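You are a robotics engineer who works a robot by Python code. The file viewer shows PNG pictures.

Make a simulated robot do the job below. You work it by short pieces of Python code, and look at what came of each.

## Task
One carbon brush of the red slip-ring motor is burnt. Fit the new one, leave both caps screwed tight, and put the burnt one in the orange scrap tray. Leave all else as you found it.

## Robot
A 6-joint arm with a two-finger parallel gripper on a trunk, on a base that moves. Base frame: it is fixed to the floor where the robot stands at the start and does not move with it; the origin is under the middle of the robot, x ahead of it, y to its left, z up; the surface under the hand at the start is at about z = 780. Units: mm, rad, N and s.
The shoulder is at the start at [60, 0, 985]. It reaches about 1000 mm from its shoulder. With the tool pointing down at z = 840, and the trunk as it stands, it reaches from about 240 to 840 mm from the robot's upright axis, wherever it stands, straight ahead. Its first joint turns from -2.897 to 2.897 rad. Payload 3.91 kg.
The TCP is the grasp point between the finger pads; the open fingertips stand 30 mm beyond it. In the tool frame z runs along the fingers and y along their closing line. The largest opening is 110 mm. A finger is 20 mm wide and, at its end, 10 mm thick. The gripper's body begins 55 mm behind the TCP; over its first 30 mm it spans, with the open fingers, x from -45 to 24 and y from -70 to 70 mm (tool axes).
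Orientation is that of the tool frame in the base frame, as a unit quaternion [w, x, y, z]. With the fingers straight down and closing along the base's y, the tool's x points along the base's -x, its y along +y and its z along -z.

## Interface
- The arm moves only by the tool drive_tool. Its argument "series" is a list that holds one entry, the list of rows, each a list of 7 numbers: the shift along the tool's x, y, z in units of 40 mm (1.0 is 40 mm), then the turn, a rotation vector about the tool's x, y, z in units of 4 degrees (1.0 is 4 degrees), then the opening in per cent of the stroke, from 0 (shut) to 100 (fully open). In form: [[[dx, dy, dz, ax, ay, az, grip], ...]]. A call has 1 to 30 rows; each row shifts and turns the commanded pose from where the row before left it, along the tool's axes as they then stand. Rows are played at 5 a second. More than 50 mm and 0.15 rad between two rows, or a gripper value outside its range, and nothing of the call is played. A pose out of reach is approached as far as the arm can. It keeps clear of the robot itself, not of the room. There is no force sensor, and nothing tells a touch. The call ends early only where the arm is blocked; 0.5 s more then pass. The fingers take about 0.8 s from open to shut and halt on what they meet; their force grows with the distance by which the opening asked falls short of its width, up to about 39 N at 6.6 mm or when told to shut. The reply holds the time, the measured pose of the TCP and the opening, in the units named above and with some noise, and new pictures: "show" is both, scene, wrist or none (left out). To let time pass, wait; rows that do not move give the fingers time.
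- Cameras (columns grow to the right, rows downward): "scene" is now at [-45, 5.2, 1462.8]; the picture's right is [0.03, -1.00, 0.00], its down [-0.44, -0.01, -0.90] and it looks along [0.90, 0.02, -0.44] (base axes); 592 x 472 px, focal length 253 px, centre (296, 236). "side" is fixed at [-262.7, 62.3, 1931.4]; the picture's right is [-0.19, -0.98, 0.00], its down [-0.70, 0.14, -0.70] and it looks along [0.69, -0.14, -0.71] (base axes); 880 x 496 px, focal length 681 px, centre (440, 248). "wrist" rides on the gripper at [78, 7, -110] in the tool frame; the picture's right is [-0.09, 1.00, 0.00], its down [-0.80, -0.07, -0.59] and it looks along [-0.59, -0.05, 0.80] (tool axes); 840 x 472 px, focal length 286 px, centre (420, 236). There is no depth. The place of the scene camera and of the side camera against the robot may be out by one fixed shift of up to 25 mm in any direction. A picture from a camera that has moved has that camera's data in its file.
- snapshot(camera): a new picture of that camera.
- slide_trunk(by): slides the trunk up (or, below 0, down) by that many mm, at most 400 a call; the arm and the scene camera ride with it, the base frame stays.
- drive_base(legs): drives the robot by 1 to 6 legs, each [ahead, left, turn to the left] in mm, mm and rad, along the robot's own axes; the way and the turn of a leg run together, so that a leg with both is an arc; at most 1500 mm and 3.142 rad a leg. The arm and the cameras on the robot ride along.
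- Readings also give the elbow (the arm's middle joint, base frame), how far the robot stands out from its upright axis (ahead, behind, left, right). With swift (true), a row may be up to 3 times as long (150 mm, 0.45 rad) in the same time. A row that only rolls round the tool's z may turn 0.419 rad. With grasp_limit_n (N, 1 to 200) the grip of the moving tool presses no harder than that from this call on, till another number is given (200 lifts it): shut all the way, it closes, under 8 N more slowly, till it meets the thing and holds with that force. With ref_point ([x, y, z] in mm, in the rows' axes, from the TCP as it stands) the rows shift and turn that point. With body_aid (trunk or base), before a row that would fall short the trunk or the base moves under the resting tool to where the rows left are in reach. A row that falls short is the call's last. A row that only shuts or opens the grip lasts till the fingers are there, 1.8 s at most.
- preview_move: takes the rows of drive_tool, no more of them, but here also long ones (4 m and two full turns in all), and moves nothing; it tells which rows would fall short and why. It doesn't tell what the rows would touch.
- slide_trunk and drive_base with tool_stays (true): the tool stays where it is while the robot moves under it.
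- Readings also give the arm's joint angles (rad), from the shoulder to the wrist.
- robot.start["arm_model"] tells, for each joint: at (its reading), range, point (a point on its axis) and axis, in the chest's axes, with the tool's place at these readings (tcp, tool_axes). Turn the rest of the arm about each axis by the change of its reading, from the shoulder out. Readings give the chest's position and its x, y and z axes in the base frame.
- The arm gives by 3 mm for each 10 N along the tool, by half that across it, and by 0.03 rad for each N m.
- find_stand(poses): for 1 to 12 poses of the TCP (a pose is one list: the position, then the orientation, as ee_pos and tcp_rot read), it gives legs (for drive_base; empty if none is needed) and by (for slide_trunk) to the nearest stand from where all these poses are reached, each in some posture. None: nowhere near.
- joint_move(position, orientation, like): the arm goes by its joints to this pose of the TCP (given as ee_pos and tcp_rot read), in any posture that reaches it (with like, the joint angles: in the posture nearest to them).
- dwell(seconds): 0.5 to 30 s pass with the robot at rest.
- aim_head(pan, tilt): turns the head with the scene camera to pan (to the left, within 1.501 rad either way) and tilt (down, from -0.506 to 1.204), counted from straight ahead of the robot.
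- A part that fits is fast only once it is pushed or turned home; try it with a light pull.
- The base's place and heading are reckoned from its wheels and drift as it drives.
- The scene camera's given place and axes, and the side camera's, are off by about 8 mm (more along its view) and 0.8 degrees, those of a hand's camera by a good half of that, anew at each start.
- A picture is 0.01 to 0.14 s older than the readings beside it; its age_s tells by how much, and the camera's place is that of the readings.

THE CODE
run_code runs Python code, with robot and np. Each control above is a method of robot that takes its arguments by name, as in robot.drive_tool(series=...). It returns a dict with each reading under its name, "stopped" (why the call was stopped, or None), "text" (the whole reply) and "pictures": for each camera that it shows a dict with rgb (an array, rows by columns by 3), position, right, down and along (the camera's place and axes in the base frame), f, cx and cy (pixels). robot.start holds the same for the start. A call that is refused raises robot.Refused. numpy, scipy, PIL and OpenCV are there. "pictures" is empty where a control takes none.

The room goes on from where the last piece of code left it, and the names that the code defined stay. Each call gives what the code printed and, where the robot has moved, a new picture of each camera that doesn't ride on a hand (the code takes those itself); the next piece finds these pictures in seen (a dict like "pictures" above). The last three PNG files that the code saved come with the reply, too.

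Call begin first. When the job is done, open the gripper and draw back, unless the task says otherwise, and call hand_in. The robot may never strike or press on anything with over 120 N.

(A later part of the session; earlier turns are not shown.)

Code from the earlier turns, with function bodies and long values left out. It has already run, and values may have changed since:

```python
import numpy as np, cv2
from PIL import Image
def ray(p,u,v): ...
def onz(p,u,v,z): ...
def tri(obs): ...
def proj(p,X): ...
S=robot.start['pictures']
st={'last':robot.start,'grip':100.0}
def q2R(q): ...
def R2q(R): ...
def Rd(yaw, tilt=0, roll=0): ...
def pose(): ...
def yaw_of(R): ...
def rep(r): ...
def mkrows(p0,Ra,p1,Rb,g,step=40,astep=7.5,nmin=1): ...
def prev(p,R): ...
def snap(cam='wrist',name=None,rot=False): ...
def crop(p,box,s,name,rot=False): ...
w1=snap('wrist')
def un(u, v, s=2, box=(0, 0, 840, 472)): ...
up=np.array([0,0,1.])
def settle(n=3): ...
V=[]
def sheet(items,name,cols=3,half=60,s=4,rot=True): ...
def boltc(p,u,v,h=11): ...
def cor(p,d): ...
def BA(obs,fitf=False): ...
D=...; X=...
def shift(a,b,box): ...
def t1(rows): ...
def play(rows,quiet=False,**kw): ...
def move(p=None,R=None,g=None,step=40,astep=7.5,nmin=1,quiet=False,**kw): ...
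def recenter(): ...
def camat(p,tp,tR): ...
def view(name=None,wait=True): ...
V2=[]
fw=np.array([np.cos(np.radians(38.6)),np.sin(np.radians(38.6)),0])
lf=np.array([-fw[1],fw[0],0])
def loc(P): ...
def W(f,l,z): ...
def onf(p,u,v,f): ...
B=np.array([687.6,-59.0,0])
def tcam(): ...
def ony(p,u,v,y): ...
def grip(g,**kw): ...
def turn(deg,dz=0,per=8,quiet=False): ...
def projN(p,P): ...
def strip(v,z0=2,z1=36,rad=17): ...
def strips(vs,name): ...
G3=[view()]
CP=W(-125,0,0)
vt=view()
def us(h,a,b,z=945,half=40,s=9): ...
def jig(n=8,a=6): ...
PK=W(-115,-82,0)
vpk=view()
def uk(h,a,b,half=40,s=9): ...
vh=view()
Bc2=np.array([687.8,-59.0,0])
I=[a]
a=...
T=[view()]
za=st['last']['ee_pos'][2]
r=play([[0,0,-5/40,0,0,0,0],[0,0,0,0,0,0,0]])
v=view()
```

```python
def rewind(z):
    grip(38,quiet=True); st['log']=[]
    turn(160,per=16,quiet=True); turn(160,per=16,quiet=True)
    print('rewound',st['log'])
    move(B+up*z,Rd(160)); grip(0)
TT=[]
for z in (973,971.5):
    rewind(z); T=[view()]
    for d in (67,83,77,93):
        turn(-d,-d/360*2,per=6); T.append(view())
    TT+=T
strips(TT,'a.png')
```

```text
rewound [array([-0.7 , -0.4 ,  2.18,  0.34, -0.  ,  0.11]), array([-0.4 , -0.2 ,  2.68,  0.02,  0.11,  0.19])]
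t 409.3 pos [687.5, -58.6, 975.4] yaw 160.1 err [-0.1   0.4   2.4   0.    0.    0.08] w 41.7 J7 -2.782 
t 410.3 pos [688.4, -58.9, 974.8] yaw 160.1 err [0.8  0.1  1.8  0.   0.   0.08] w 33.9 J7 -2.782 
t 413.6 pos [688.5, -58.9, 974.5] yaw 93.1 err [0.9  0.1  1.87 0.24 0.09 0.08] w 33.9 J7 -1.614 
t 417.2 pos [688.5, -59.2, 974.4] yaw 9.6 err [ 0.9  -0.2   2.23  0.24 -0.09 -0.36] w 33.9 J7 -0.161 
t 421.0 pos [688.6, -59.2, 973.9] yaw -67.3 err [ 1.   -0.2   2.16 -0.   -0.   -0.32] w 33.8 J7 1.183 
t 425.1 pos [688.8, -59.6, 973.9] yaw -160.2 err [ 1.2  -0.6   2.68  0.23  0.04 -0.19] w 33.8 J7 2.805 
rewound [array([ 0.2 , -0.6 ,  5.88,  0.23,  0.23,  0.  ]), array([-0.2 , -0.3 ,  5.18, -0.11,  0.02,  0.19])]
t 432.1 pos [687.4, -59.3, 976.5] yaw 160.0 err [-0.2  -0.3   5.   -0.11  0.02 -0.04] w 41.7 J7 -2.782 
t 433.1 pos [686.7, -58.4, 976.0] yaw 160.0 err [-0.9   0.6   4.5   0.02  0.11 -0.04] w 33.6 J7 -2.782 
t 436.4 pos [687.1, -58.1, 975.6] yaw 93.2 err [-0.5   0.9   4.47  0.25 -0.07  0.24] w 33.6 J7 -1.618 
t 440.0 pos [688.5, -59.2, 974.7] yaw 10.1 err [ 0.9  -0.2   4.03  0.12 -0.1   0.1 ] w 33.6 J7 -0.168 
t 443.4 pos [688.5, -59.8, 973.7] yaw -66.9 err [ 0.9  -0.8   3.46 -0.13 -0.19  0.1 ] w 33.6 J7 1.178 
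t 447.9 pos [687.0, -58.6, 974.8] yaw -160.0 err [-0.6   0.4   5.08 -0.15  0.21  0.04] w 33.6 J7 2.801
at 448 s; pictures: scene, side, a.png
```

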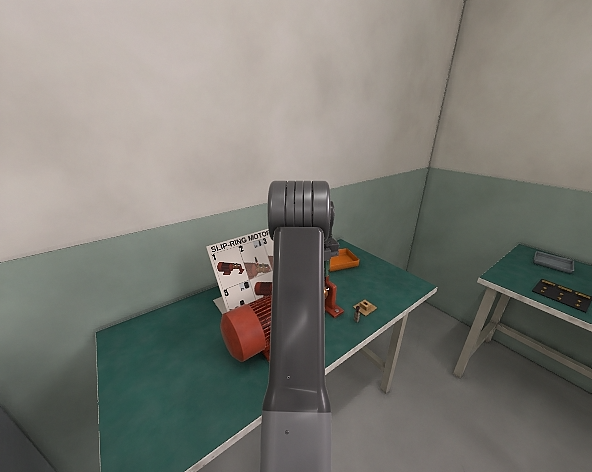

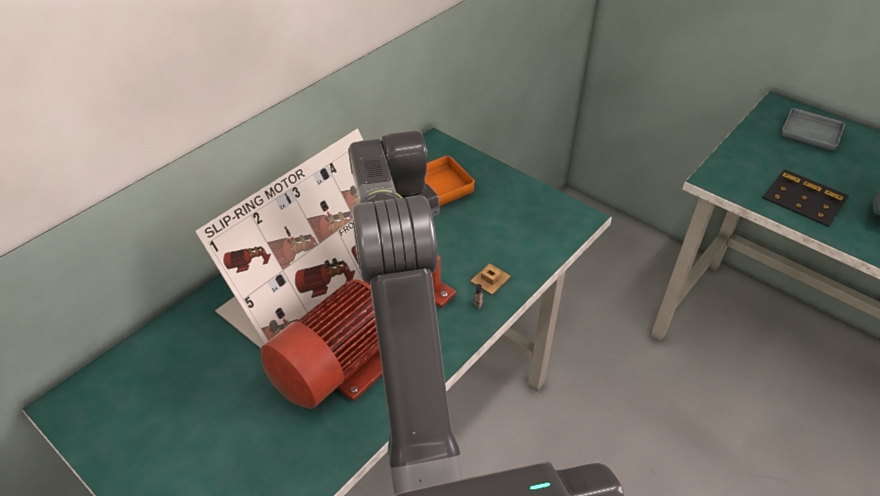

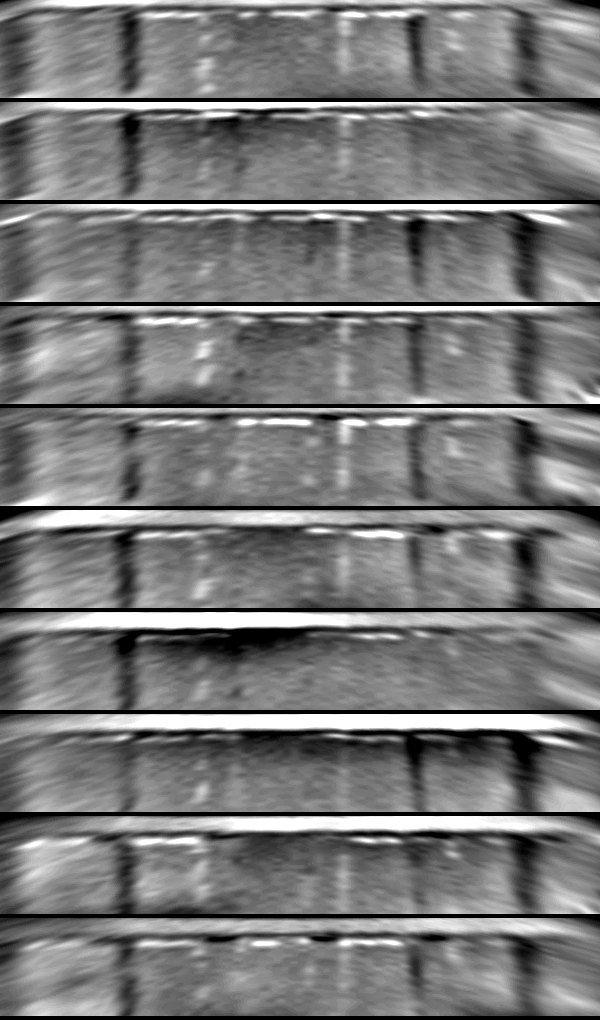

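```python
grip(38,quiet=True); st['log']=[]
for i in range(4): turn(80,per=16,quiet=True)
recenter(); move(B+up*970,Rd(160)); grip(0)
def prof(v):
    s=strip(v,8,30).astype(float).mean(0); s=s-cv2.GaussianBlur(s[None],(0,0),15)[0]; return s[90:570]
def slip(a,b):
    pa,pb=prof(a),prof(b); pa=np.minimum(pa,5);pb=np.minimum(pb,5)
    c=[np.dot(pa[50:-50],pb[50+k:len(pb)-50+k]) for k in range(-50,50)]
    return (np.argmax(c)-50)*0.2
T=[view()]; tot=0
for d in [47,27]+[8]*14:
    r=turn(-d,-d/360*2,per=4,quiet=True); T.append(view()); tot+=d
    sl=slip(T[-2],T[-1]); print(tot,r['ee_pos'],'lag %.2f'%st['log'][-1][5],'slip',round(sl,1),r['gripper_width'],r['stopped'])
    if abs(sl)>3 or st['log'][-1][5]>1.2 or r['stopped']: break
strips(T[-8:],'a.png')
```

```text
recenter 4 [-0.38 -0.38  5.55  0.13  0.08  0.12] sd [0.99 0.99 0.13 0.13 0.15 0.08]
t 456.6 pos [686.9, -60.5, 971.0] yaw 160.1 err [-0.7  -1.5   1.   -0.17 -0.32  0.08] w 42.1 J7 -2.782 
t 457.6 pos [687.1, -59.0, 969.9] yaw 160.1 err [-0.5  -0.   -0.1  -0.17 -0.32  0.08] w 33.7 J7 -2.782 
47 [687.3, -58.8, 969.6] lag 0.10 slip -10.0 33.7 None
at 461 s; pictures: scene, side, a.png
```

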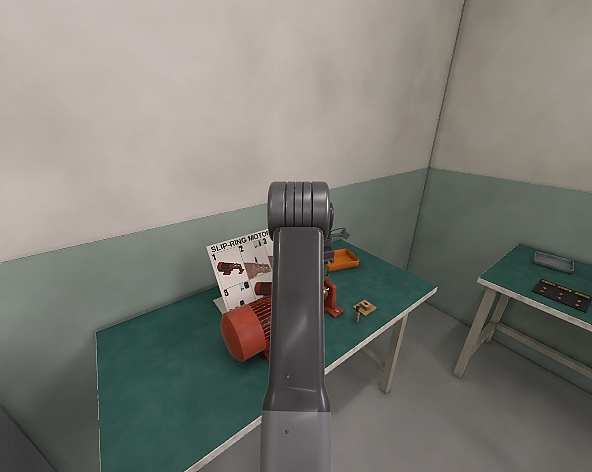

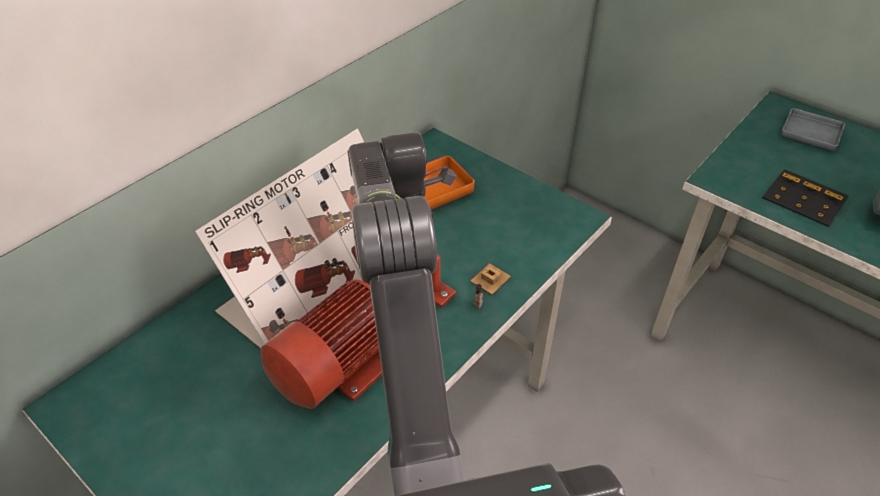

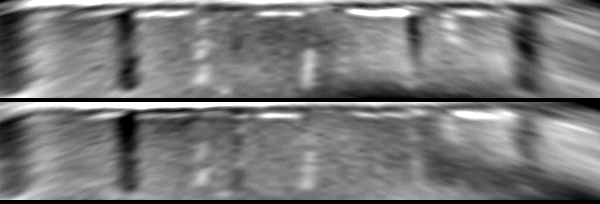

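```python
def rib(v):
    s=strip(v,6,24).astype(float).mean(0); d=cv2.GaussianBlur(s[None],(0,0),3)[0]-cv2.GaussianBlur(s[None],(0,0),12)[0]
    return round((70+np.argmin(d[70:185]))*0.2,1), round((370+np.argmin(d[370:470]))*0.2,1)
print(rib(T[0]),rib(T[1])); r0=rib(T[1])
for d in [27]+[8]*14:
    r=turn(-d,-d/360*2,per=4,quiet=True); T.append(view()); tot+=d
    rb=rib(T[-1]); print(tot,r['ee_pos'],'lag %.2f'%st['log'][-1][5],rb,r['gripper_width'],r['stopped'])
    if (abs(rb[0]-r0[0])>2 and abs(rb[1]-r0[1])>2) or st['log'][-1][5]>1.2 or r['stopped']: break
strips(T[-8:],'a.png')
```

```text
(np.float64(25.2), np.float64(82.8)) (np.float64(25.4), np.float64(86.0))
74 [687.5, -58.8, 969.5] lag -0.13 (np.float64(25.2), np.float64(87.4)) 33.7 None
82 [687.5, -58.8, 969.5] lag -0.18 (np.float64(25.2), np.float64(82.8)) 33.7 None
90 [687.6, -58.8, 969.4] lag 0.05 (np.float64(25.2), np.float64(83.0)) 33.7 None
98 [687.6, -58.8, 969.4] lag 0.10 (np.float64(25.4), np.float64(82.8)) 33.7 None
106 [688.0, -58.5, 970.6] lag -0.10 (np.float64(25.2), np.float64(82.8)) 33.7 None
114 [688.0, -58.5, 970.5] lag 0.41 (np.float64(25.4), np.float64(82.8)) 33.7 None
122 [688.0, -58.5, 970.5] lag 1.26 (np.float64(26.0), np.float64(83.8)) 33.7 None
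at 472 s; pictures: scene, side, a.png
```

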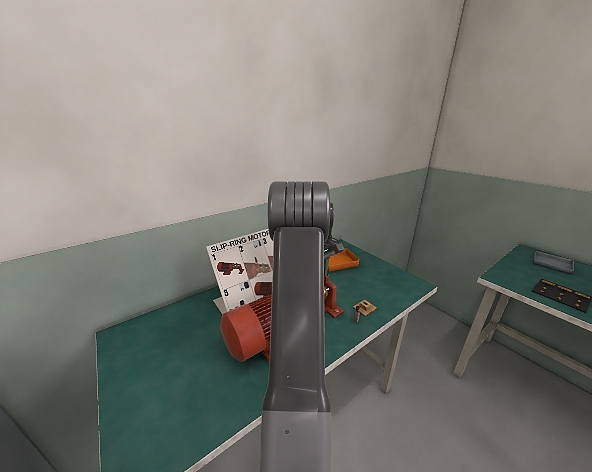

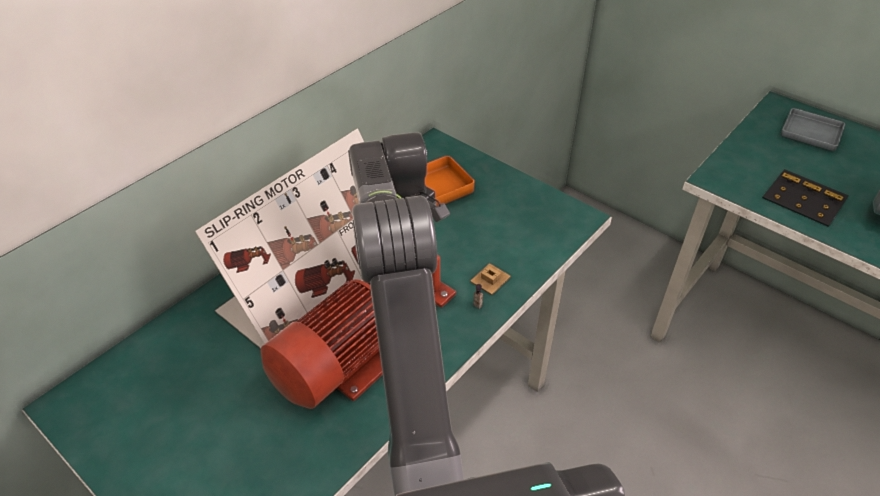

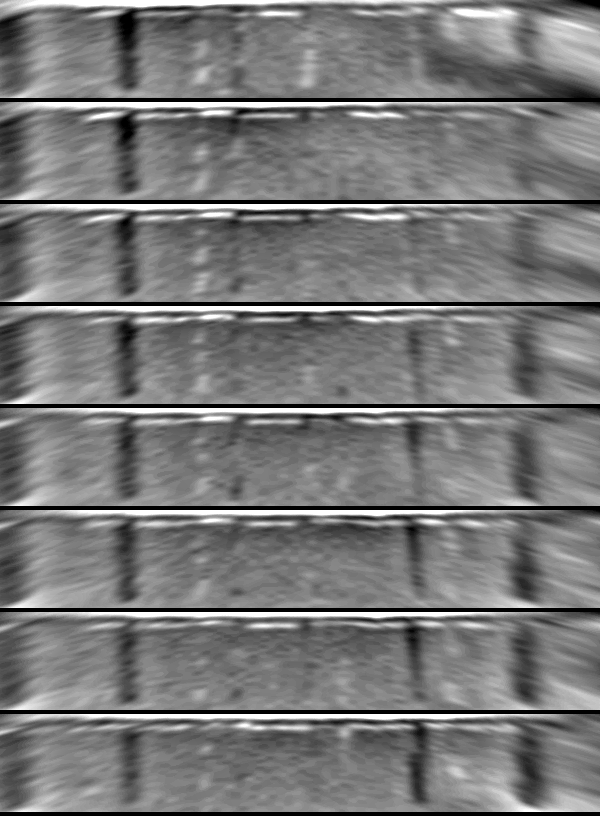

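```python
for d in [4,4,4,4,4]:
    r=turn(-d,0,per=2,quiet=True); T.append(view()); tot+=d
    rb=rib(T[-1]); print(tot,r['ee_pos'],'lag %.2f'%st['log'][-1][5],rb,r['gripper_width'],r['stopped'])
    if r['stopped'] or st['log'][-1][5]>4 or abs(rb[0]-r0[0])>7: break
strips(T[-7:],'a.png')
```

```text
126 [688.1, -58.5, 970.9] lag 1.02 (np.float64(31.2), np.float64(88.6)) 34.0 None
130 [688.6, -57.5, 970.8] lag 1.21 (np.float64(14.0), np.float64(92.6)) 33.9 None
at 474 s; pictures: scene, side, a.png
```

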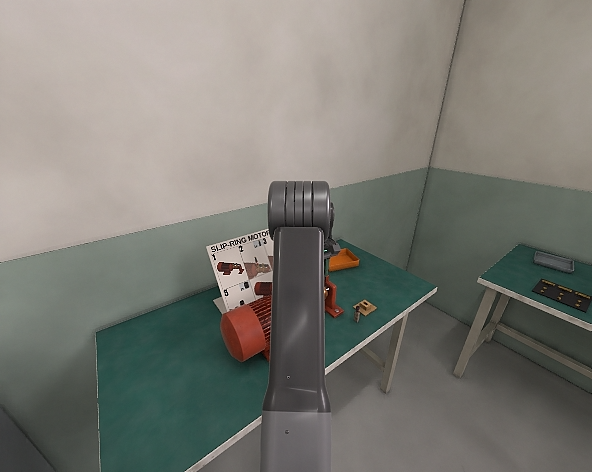

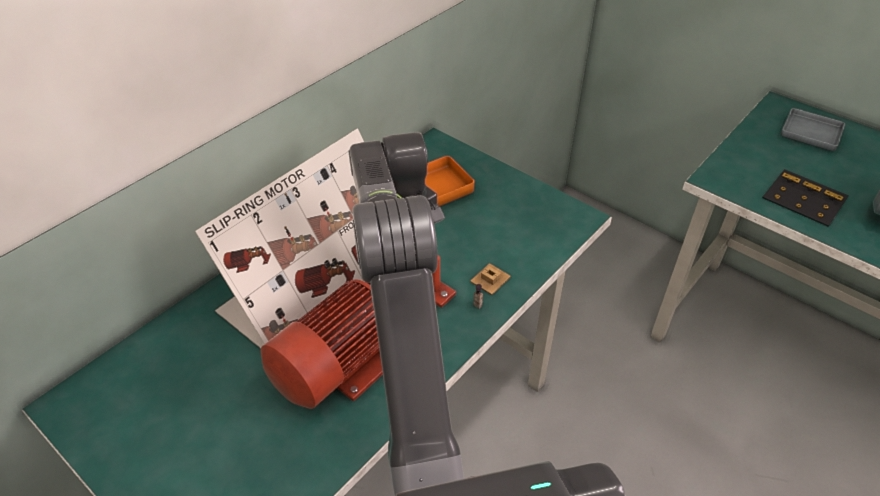

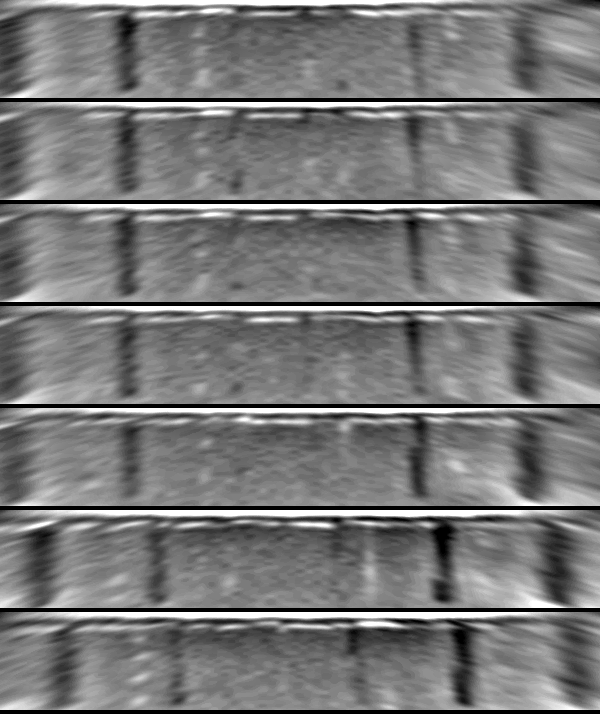

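```python
turn(-10,0,per=2); T.append(view())
grip(42); move(st['cp']+up*45,step=10); st['log']=[]
move(B+up*1015,Rd(38.6)); jig(6,4); recenter(); move(B+up*1015,Rd(38.6)); vB=view()
A=np.array([X['A'][0]+0.3,X['A'][1]+0.2,0])
move(A+up*1015,Rd(38.6)); vA=view()
move(A+up*1015,Rd(140)); vA2=view()
sheet([(V2[4],proj(V2[4],B+up*968.5)),(vB,proj(vB,B+up*968.5)),(vA,proj(vA,A+up*968.5)),(vA2,proj(vA2,A+up*968.5))],'a.png',half=50,s=6,cols=2)
```

```text
t 475.6 pos [688.1, -57.7, 970.8] yaw 21.2 err [0.5  1.3  1.48 0.   0.   1.2 ] w 34.1 J7 -0.361 
t 477.5 pos [688.0, -58.8, 970.6] yaw 19.8 err [ 0.4   0.2   1.28  0.    0.   -0.19] w 45.8 J7 -0.337 
t 479.0 pos [687.7, -58.6, 1016.2] yaw 19.8 err [ 0.1   0.4   1.88  0.    0.   -0.19] w 45.8 J7 -0.335 
t 479.9 pos [686.7, -57.9, 1016.0] yaw 38.5 err [-0.9   1.1   1.   -0.08  0.22 -0.06] w 45.8 J7 -0.661 
recenter 7 [-0.51  0.34  1.39  0.02 -0.06 -0.17] sd [0.6  0.71 0.89 0.19 0.17 0.14]
t 489.6 pos [687.5, -59.1, 1015.0] yaw 38.6 err [-0.1  -0.1   0.   -0.4   0.1   0.04] w 45.8 J7 -0.663 
t 491.0 pos [646.6, -6.8, 1014.1] yaw 38.6 err [-0.53  1.04 -0.9  -0.4   0.1   0.04] w 45.8 J7 -0.574 
t 494.7 pos [646.6, -6.5, 1014.1] yaw 140.1 err [-0.53  1.34 -0.9  -0.28  0.23  0.12] w 45.8 J7 -2.344
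at 495 s; pictures: scene, side, a.png
```

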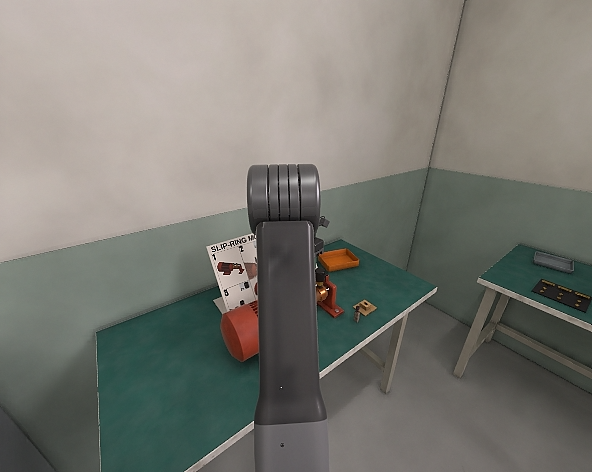

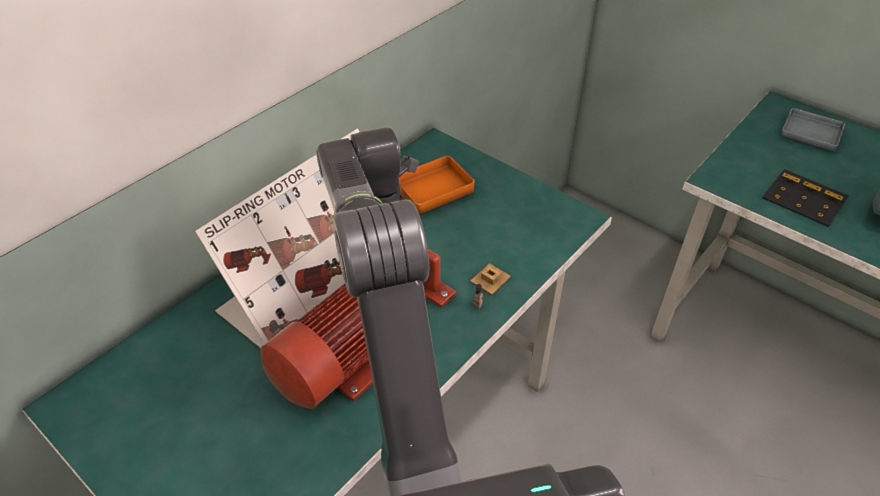

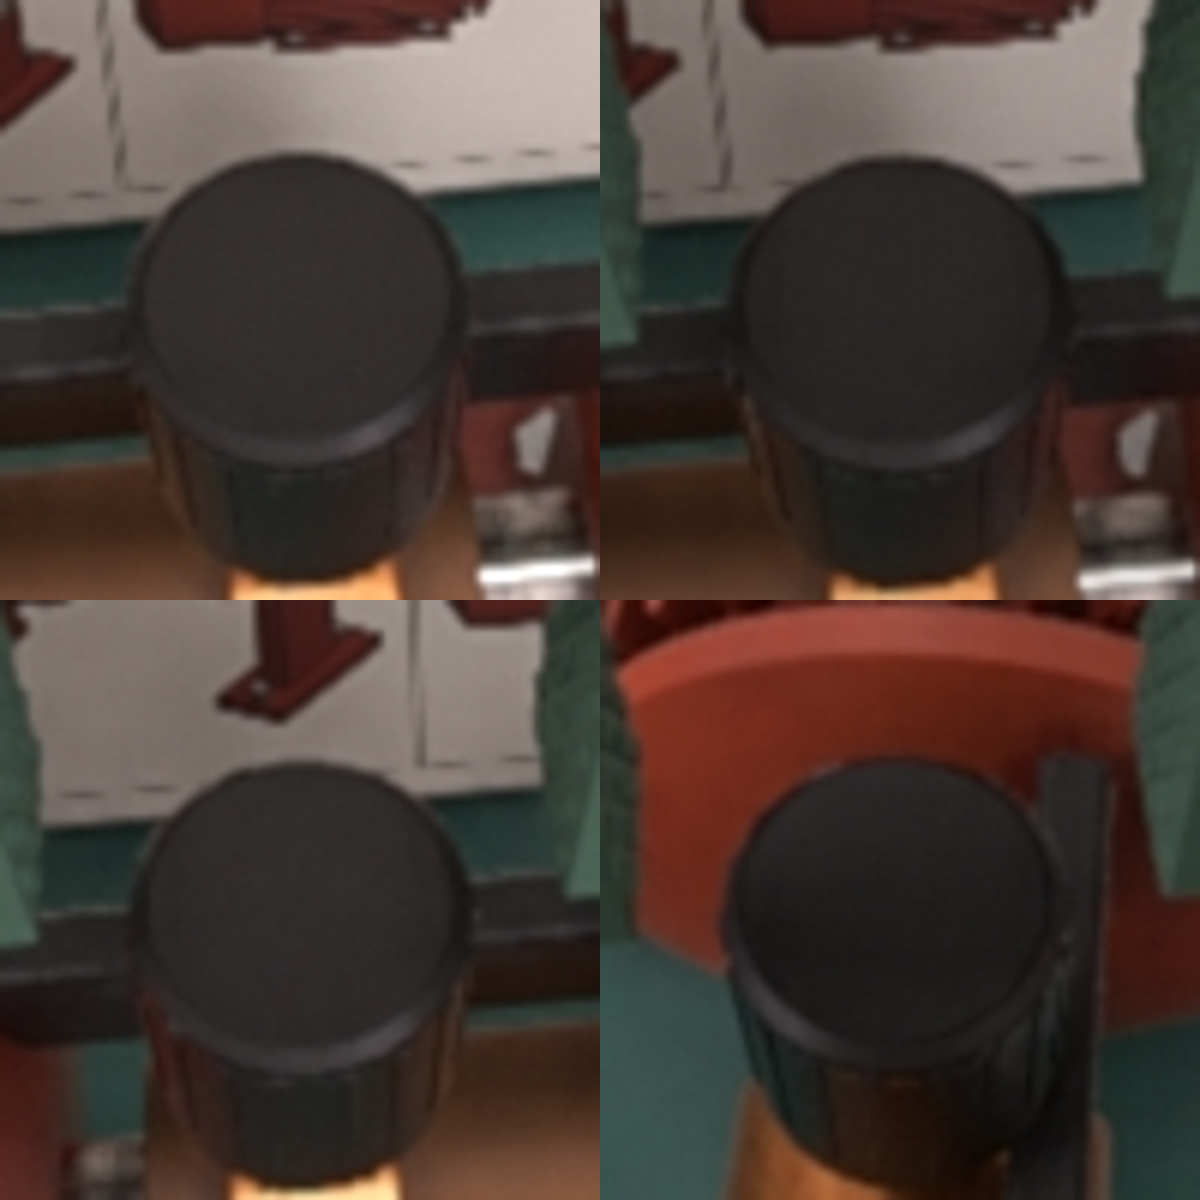

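```python
move(A+up*971,step=8); grip(0); TA=[view()]
for d in [3,3,3,3]:
    r=turn(-d,0,per=1.5,quiet=True); TA.append(view())
    print(r['ee_pos'],'lag %.2f'%st['log'][-1][5],rib(TA[-1]),r['gripper_width'],r['stopped'])
strips(TA,'a.png')
```

```text
t 496.6 pos [648.2, -8.3, 971.2] yaw 140.0 err [ 1.07 -0.46  0.2  -0.28  0.23  0.01] w 45.8 J7 -2.342 
t 497.8 pos [647.9, -8.4, 970.1] yaw 139.9 err [ 0.77 -0.56 -0.9  -0.19 -0.18 -0.09] w 33.6 J7 -2.342 
[647.9, -8.4, 970.1] lag 1.78 (np.float64(31.2), np.float64(88.4)) 33.3 None
[648.0, -8.5, 970.1] lag 1.59 (np.float64(34.8), np.float64(74.0)) 33.6 None
[646.2, -9.2, 969.1] lag 1.20 (np.float64(17.2), np.float64(93.8)) 33.6 None
[646.3, -9.4, 969.1] lag 0.92 (np.float64(20.8), np.float64(80.4)) 33.8 None
at 503 s; pictures: scene, side, a.png
```

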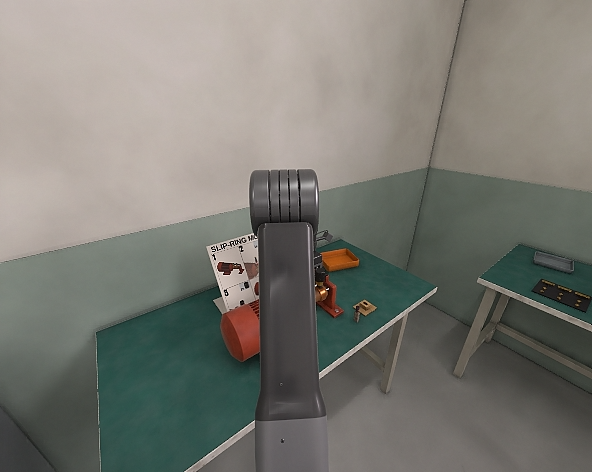

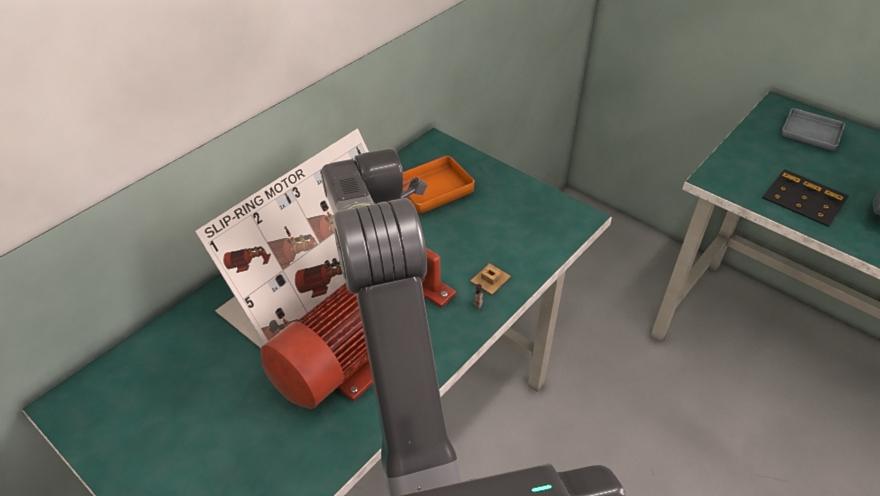

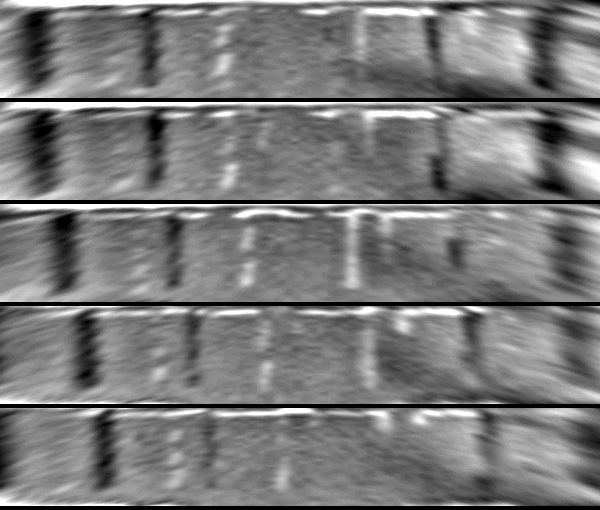

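```python
grip(42); move(st['cp']+up*60,step=10)
move(W(-20,-120,1040),Rd(20),g=100,astep=8.2); t1=view(); crop(t1,(0,0,840,472),2,'a.png',True)
move(W(20,-200,1040),Rd(0,10)); t2=view(); crop(t2,(0,0,840,472),2,'b.png',True)
```

```text
t 504.0 pos [648.3, -9.3, 970.9] yaw 127.8 err [ 1.17 -1.46 -0.1  -0.05 -0.1  -0.21] w 45.8 J7 -2.133 
t 505.6 pos [647.2, -8.2, 1030.5] yaw 127.8 err [ 0.07 -0.36 -0.5  -0.1   0.05 -0.21] w 45.8 J7 -2.131 
t 508.8 pos [747.0, -166.4, 1040.0] yaw 19.8 err [ 0.16 -1.14  0.    0.13 -0.09 -0.19] w 110.0 J7 -0.492 
t 510.3 pos [811.6, -195.5, 1040.7] yaw 3.9 err [-16.41   7.33   0.7   -0.45   1.74   3.87] w 110.0 J7 -0.239
at 511 s; pictures: scene, side, a.png, b.png
```

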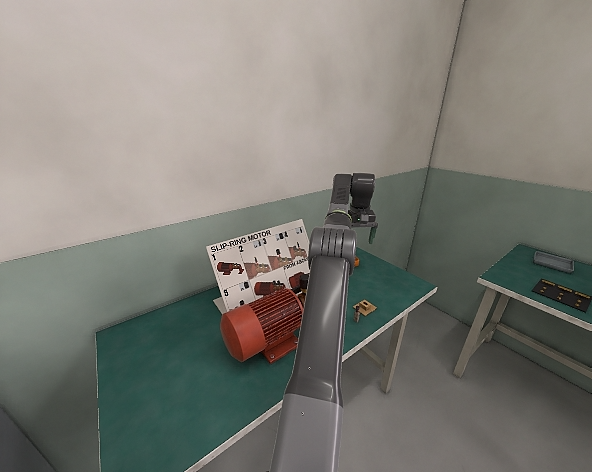

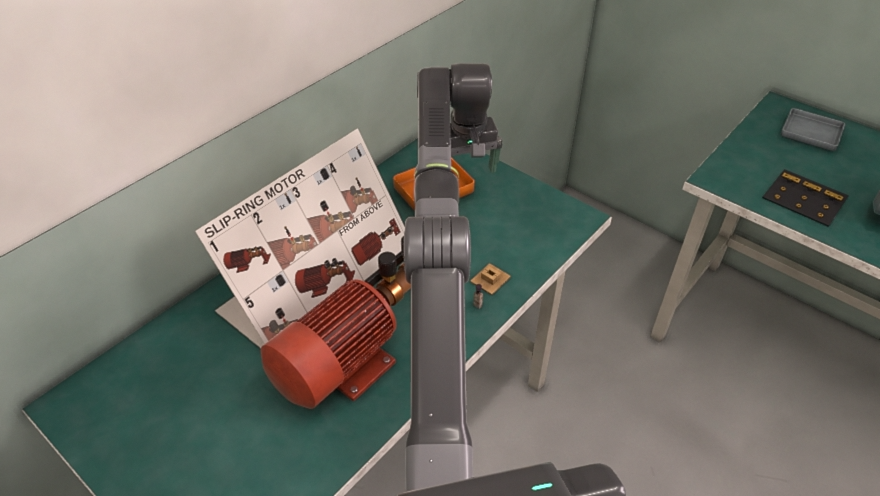

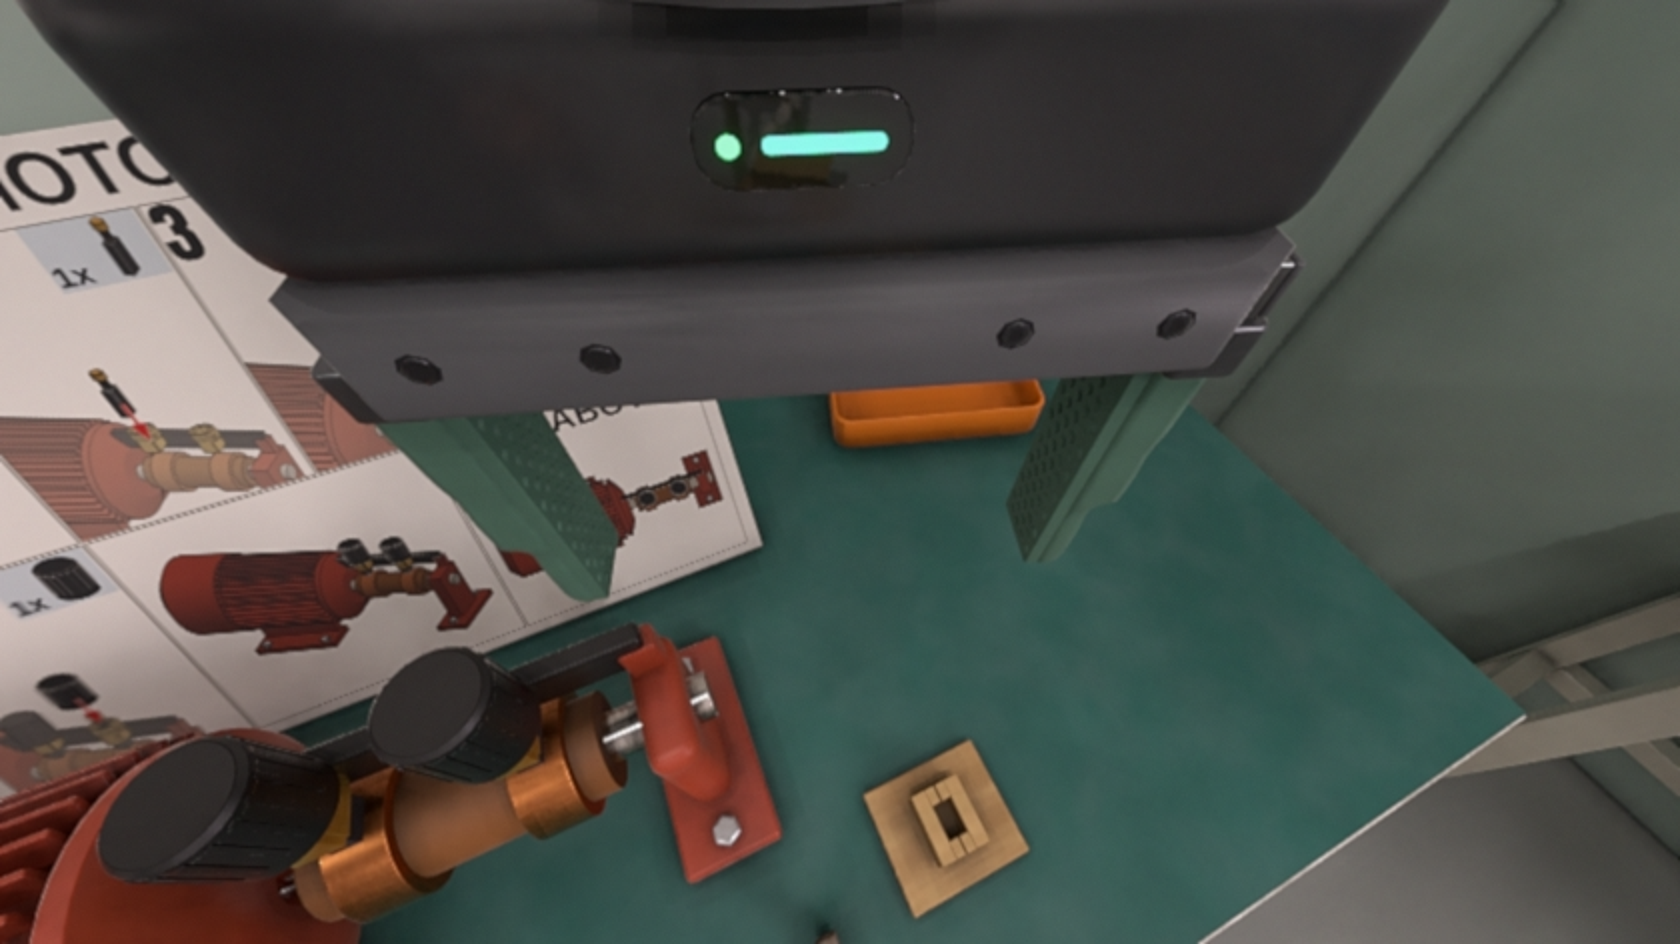

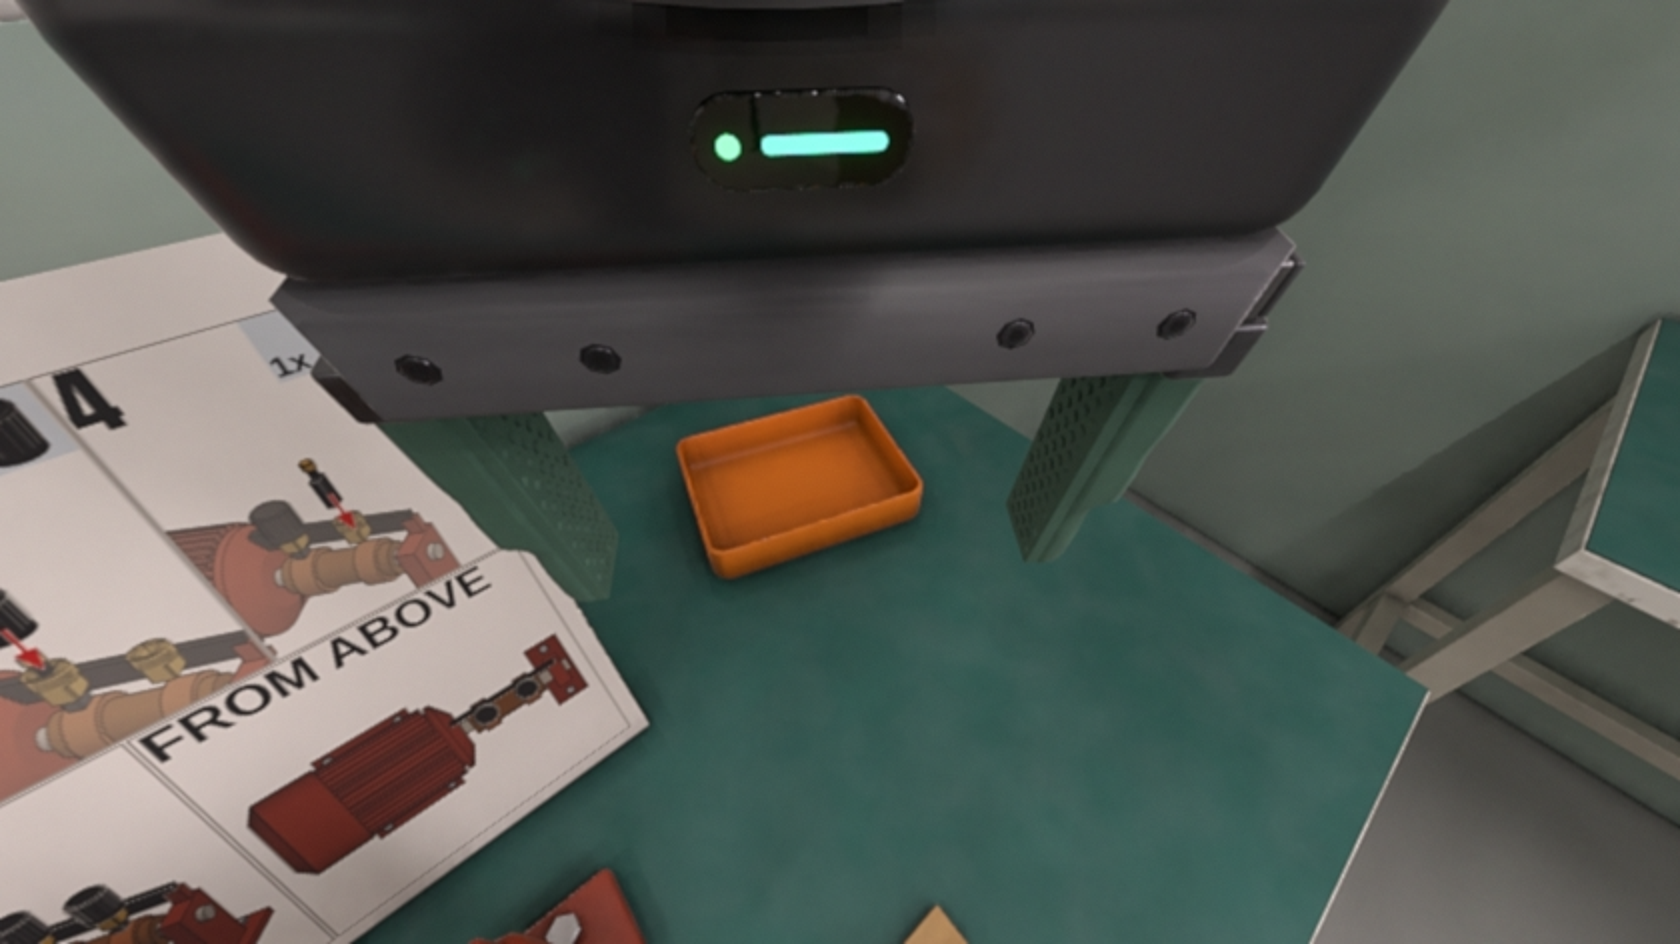

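```python
print(st['last']['text'])
st['cp'],st['cR']=pose(); st['log']=[]
t2m=cor(t2['meas'],D); c1=cor(w1,D)
cs=[]
for a,b in [((679,442),(1188,666)),((859,397),(1408,686)),((921,487),(1540,832)),((714,548),(1243,795))]:
    k=tri([(t2m,*un(*a)),(c1,*un(*b))]); print(k,loc(k[0])); cs.append(k[0])
TR=np.mean(cs,0); print('tray',TR,loc(TR))
print('table corner',onz(t1,*un(1524,716),779),loc(onz(t1,*un(1524,716),779)),loc(onz(t1,*un(1200,943),779)))
print('board top right',loc(tri([(cor(V[1],D),37,385),(S['side'],358,128)])[0]))
for yw,tl in [(20,0),(0,0)]:
    print(robot.find_stand(poses=[[TR[0],TR[1],z,*R2q(Rd(yw,tl))] for z in (862,960)])['text'])
```

```text
time: 510.8
ee_pos: [811.9, -195.6, 1040.2]
tcp_rot: [0.072, -0.034, 0.997, -0.001]
gripper_width: 110.0
joint angles: [0.178, 1.206, 0.0, 0.058, 0.03, 1.735, -0.241]
elbow: [439.1, -69.2, 1183.7]
trunk travel left (down, up): [-400.0, 140.0]
robot x, y, heading: [-2.3, -1.8, 0.001]
stands out: [849.0, 280.0, 280.0, 280.0]
chest position: [2.2, 0.6, 984.1]
chest axes: [[1.0, 0.0, -0.0022], [0.0, 1.0, 0.0006], [0.0022, -0.0006, 1.0]]
head pan, tilt: [0.028, 0.45]
(array([1076.49,  -72.35,  812.33]), [0.8, 0.8]) [ 295.6  -253.05  812.33]
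(array([1140.49, -225.98,  809.71]), [3.1, 3.1]) [ 249.76 -413.05  809.71]
(array([1019.4 , -268.49,  815.43]), [2.1, 2.1]) [ 128.61 -370.72  815.43]
(array([ 967.93, -115.77,  805.73]), [1.3, 1.3]) [ 183.67 -219.26  805.73]
tray [1051.08 -170.65  810.8 ] [ 214.41 -314.02  810.8 ]
table corner [ 865.53 -577.46  779.  ] [-184.4 -516.2  779. ] [-186.49 -252.53  779.  ]
board top right [ 263.49 -130.86 1051.6 ]
legs: [[375.0, -150.0, 0.0]]
by: 100.0
legs: [[375.0, -150.0, 0.0]]
by: 100.0
at 511 s; pictures: scene, side
```

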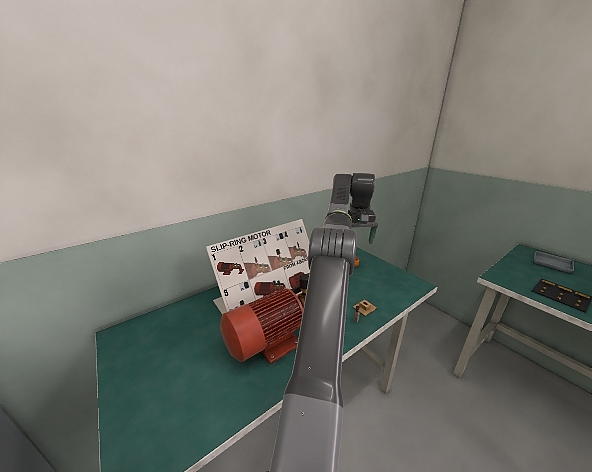

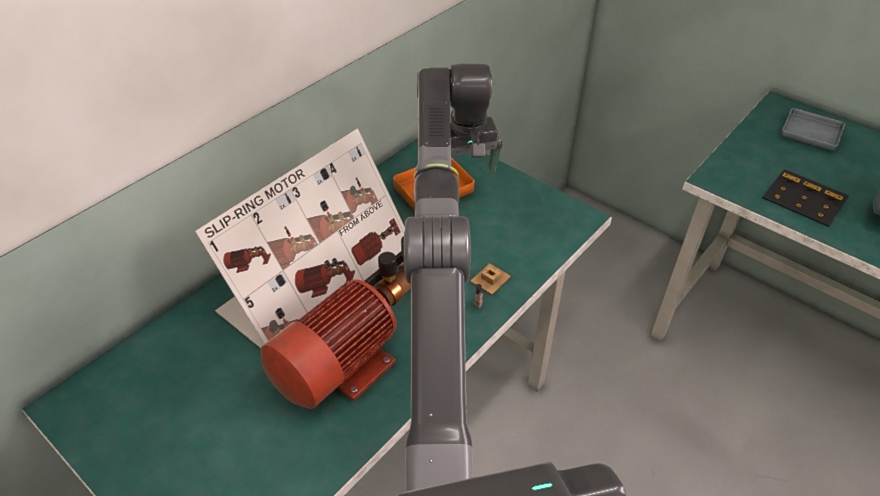

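```python
move(PK+up*1040,Rd(38.6),g=28); st['log']=[]; jig(6,4); recenter()
move(PK+up*900,Rd(38.6),step=30); 
move(PK+up*860,step=8); v=view()
sheet([(g,(432,180)) for g in (vpk,v)],'a.png',half=50,s=6,cols=2)
r=robot.aim_head(pan=-0.95,tilt=1.05); sc=r['pictures']['scene']
tgt=W(-525,-120,0); print(tgt)
im=sc['rgb'].copy()
for c in (tgt,tgt/2):
    pts=projN(sc,np.array([c+[280*np.cos(a),280*np.sin(a),0] for a in np.linspace(0,6.283,60)]))
    cv2.polylines(im,[pts.astype(np.int32)],True,(255,255,0),1)
Image.fromarray(im).resize((1184,944)).save('b.png')
```

```text
t 512.2 pos [648.9, -195.4, 1037.9] yaw 38.5 err [ 0.02 -0.57 -2.1   0.15 -0.43 -0.06] w 31.5 J7 -0.89 
recenter 6 [-0.35 -0.32 -0.3   0.1  -0.    0.09] sd [0.48 0.47 0.45 0.18 0.09 0.15]
t 523.7 pos [649.2, -195.1, 899.6] yaw 38.6 err [ 0.32 -0.27 -0.4  -0.04  0.11  0.04] w 31.5 J7 -0.885 
t 525.2 pos [648.2, -195.3, 859.8] yaw 38.6 err [-0.68 -0.47 -0.2  -0.08  0.22  0.04] w 31.5 J7 -0.887 
[ 352.17 -480.32    0.  ]
at 527 s; pictures: scene, side, a.png, b.png
```

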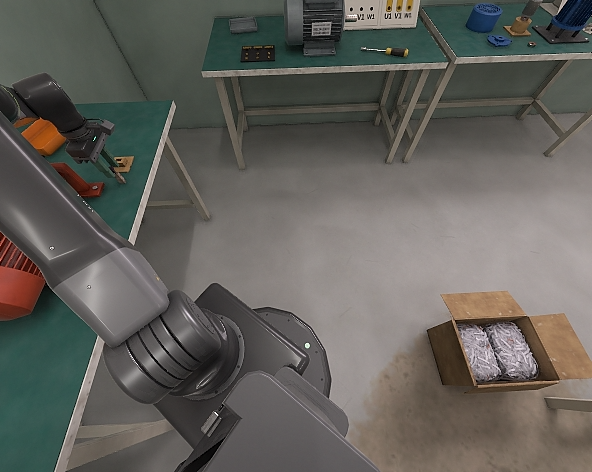

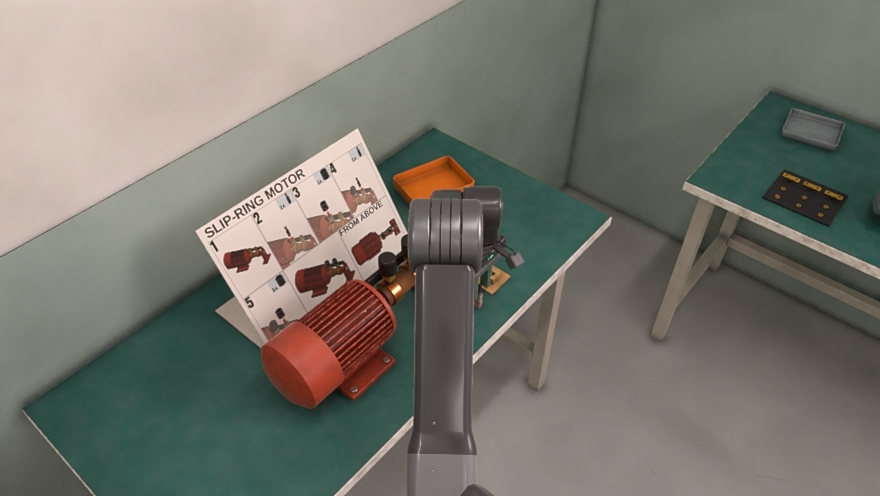

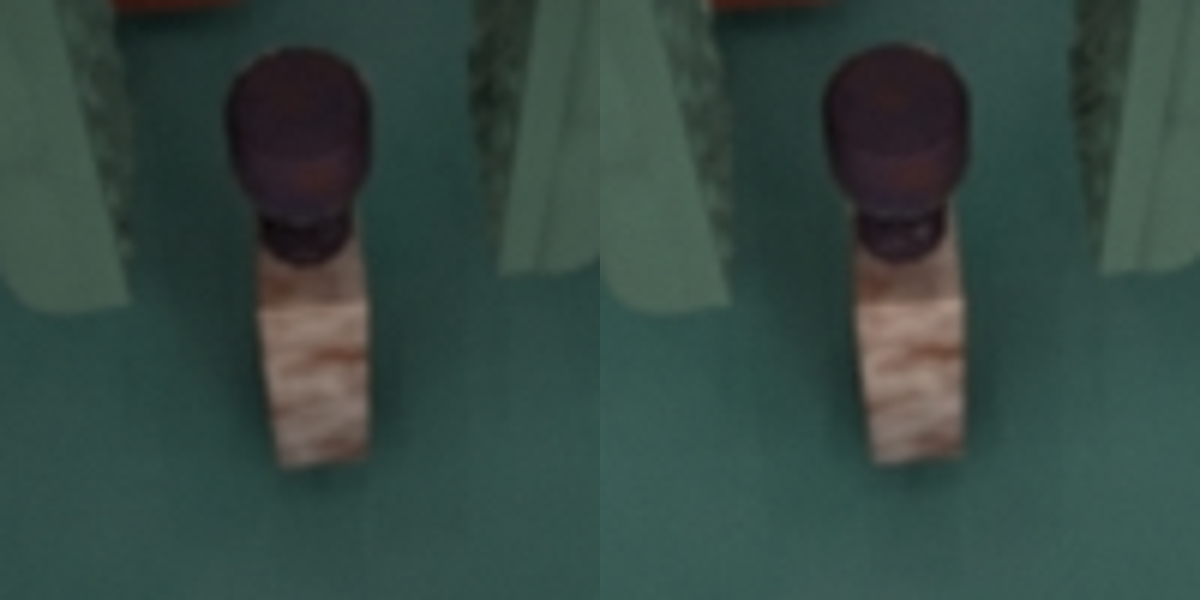

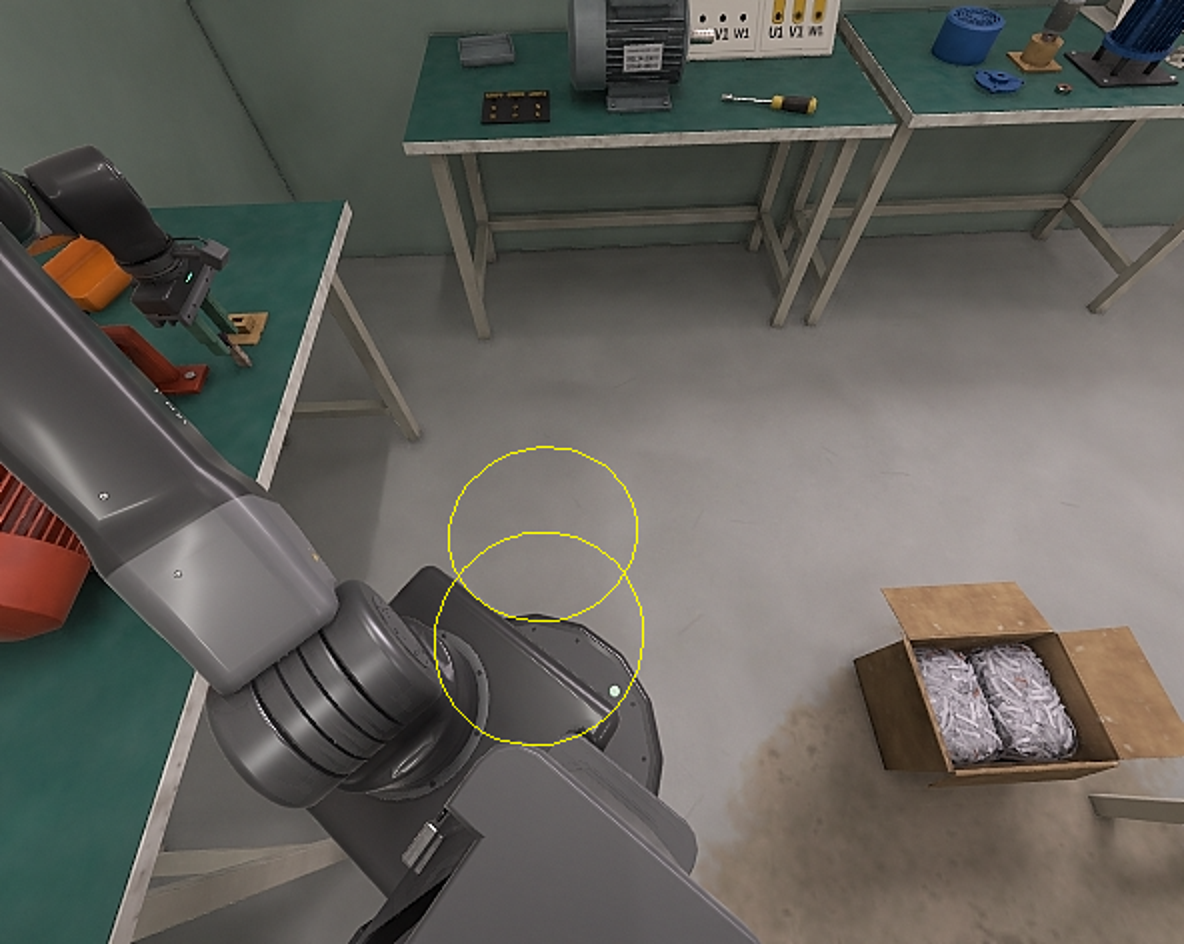

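```python
grip(0,grasp_limit_n=25)
move(PK+up*900,step=10); move(PK+up*1090); move([570,-50,1090],Rd(20))
v=view(); crop(v,(330,110,530,280),4,'a.png',True)
robot.aim_head(pan=0.0,tilt=0.8)
r=robot.drive_base(legs=[[354,-478,0]]); st['last']=r; print(r['text'])
st['cp'],st['cR']=pose(); st['log']=[]
```

```text
t 529.1 pos [649.3, -195.0, 859.3] yaw 38.6 err [ 0.42 -0.17 -0.7  -0.15  0.07  0.04] w 11.8 J7 -0.883 
t 530.5 pos [649.4, -194.0, 899.9] yaw 38.6 err [ 0.52  0.83 -0.1  -0.04  0.11  0.04] w 11.8 J7 -0.885 
t 532.0 pos [649.2, -193.8, 1090.2] yaw 38.6 err [ 0.32  1.03  0.2  -0.04  0.11  0.04] w 11.8 J7 -0.885 
t 533.5 pos [567.6, -48.2, 1088.8] yaw 19.8 err [-2.4   1.8  -1.2  -0.32 -0.17 -0.19] w 11.8 J7 -0.311 
time: 539.1
ee_pos: [919.3, -532.9, 1090.0]
tcp_rot: [0.002, -0.175, 0.985, -0.003]
gripper_width: 11.8
joint angles: [-0.033, 0.476, 0.0, 1.22, -0.005, 1.442, -0.314]
elbow: [564.3, -479.1, 1389.7]
trunk travel left (down, up): [-400.0, 140.0]
robot x, y, heading: [350.4, -483.2, 0.003]
stands out: [615.0, 280.0, 280.0, 280.0]
chest position: [351.3, -485.2, 984.5]
chest axes: [[1.0, 0.0031, -0.0009], [-0.0031, 1.0, -0.0001], [0.0009, 0.0001, 1.0]]
head pan, tilt: [-0.002, 0.801]
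at 539 s; pictures: scene, side, a.png
```

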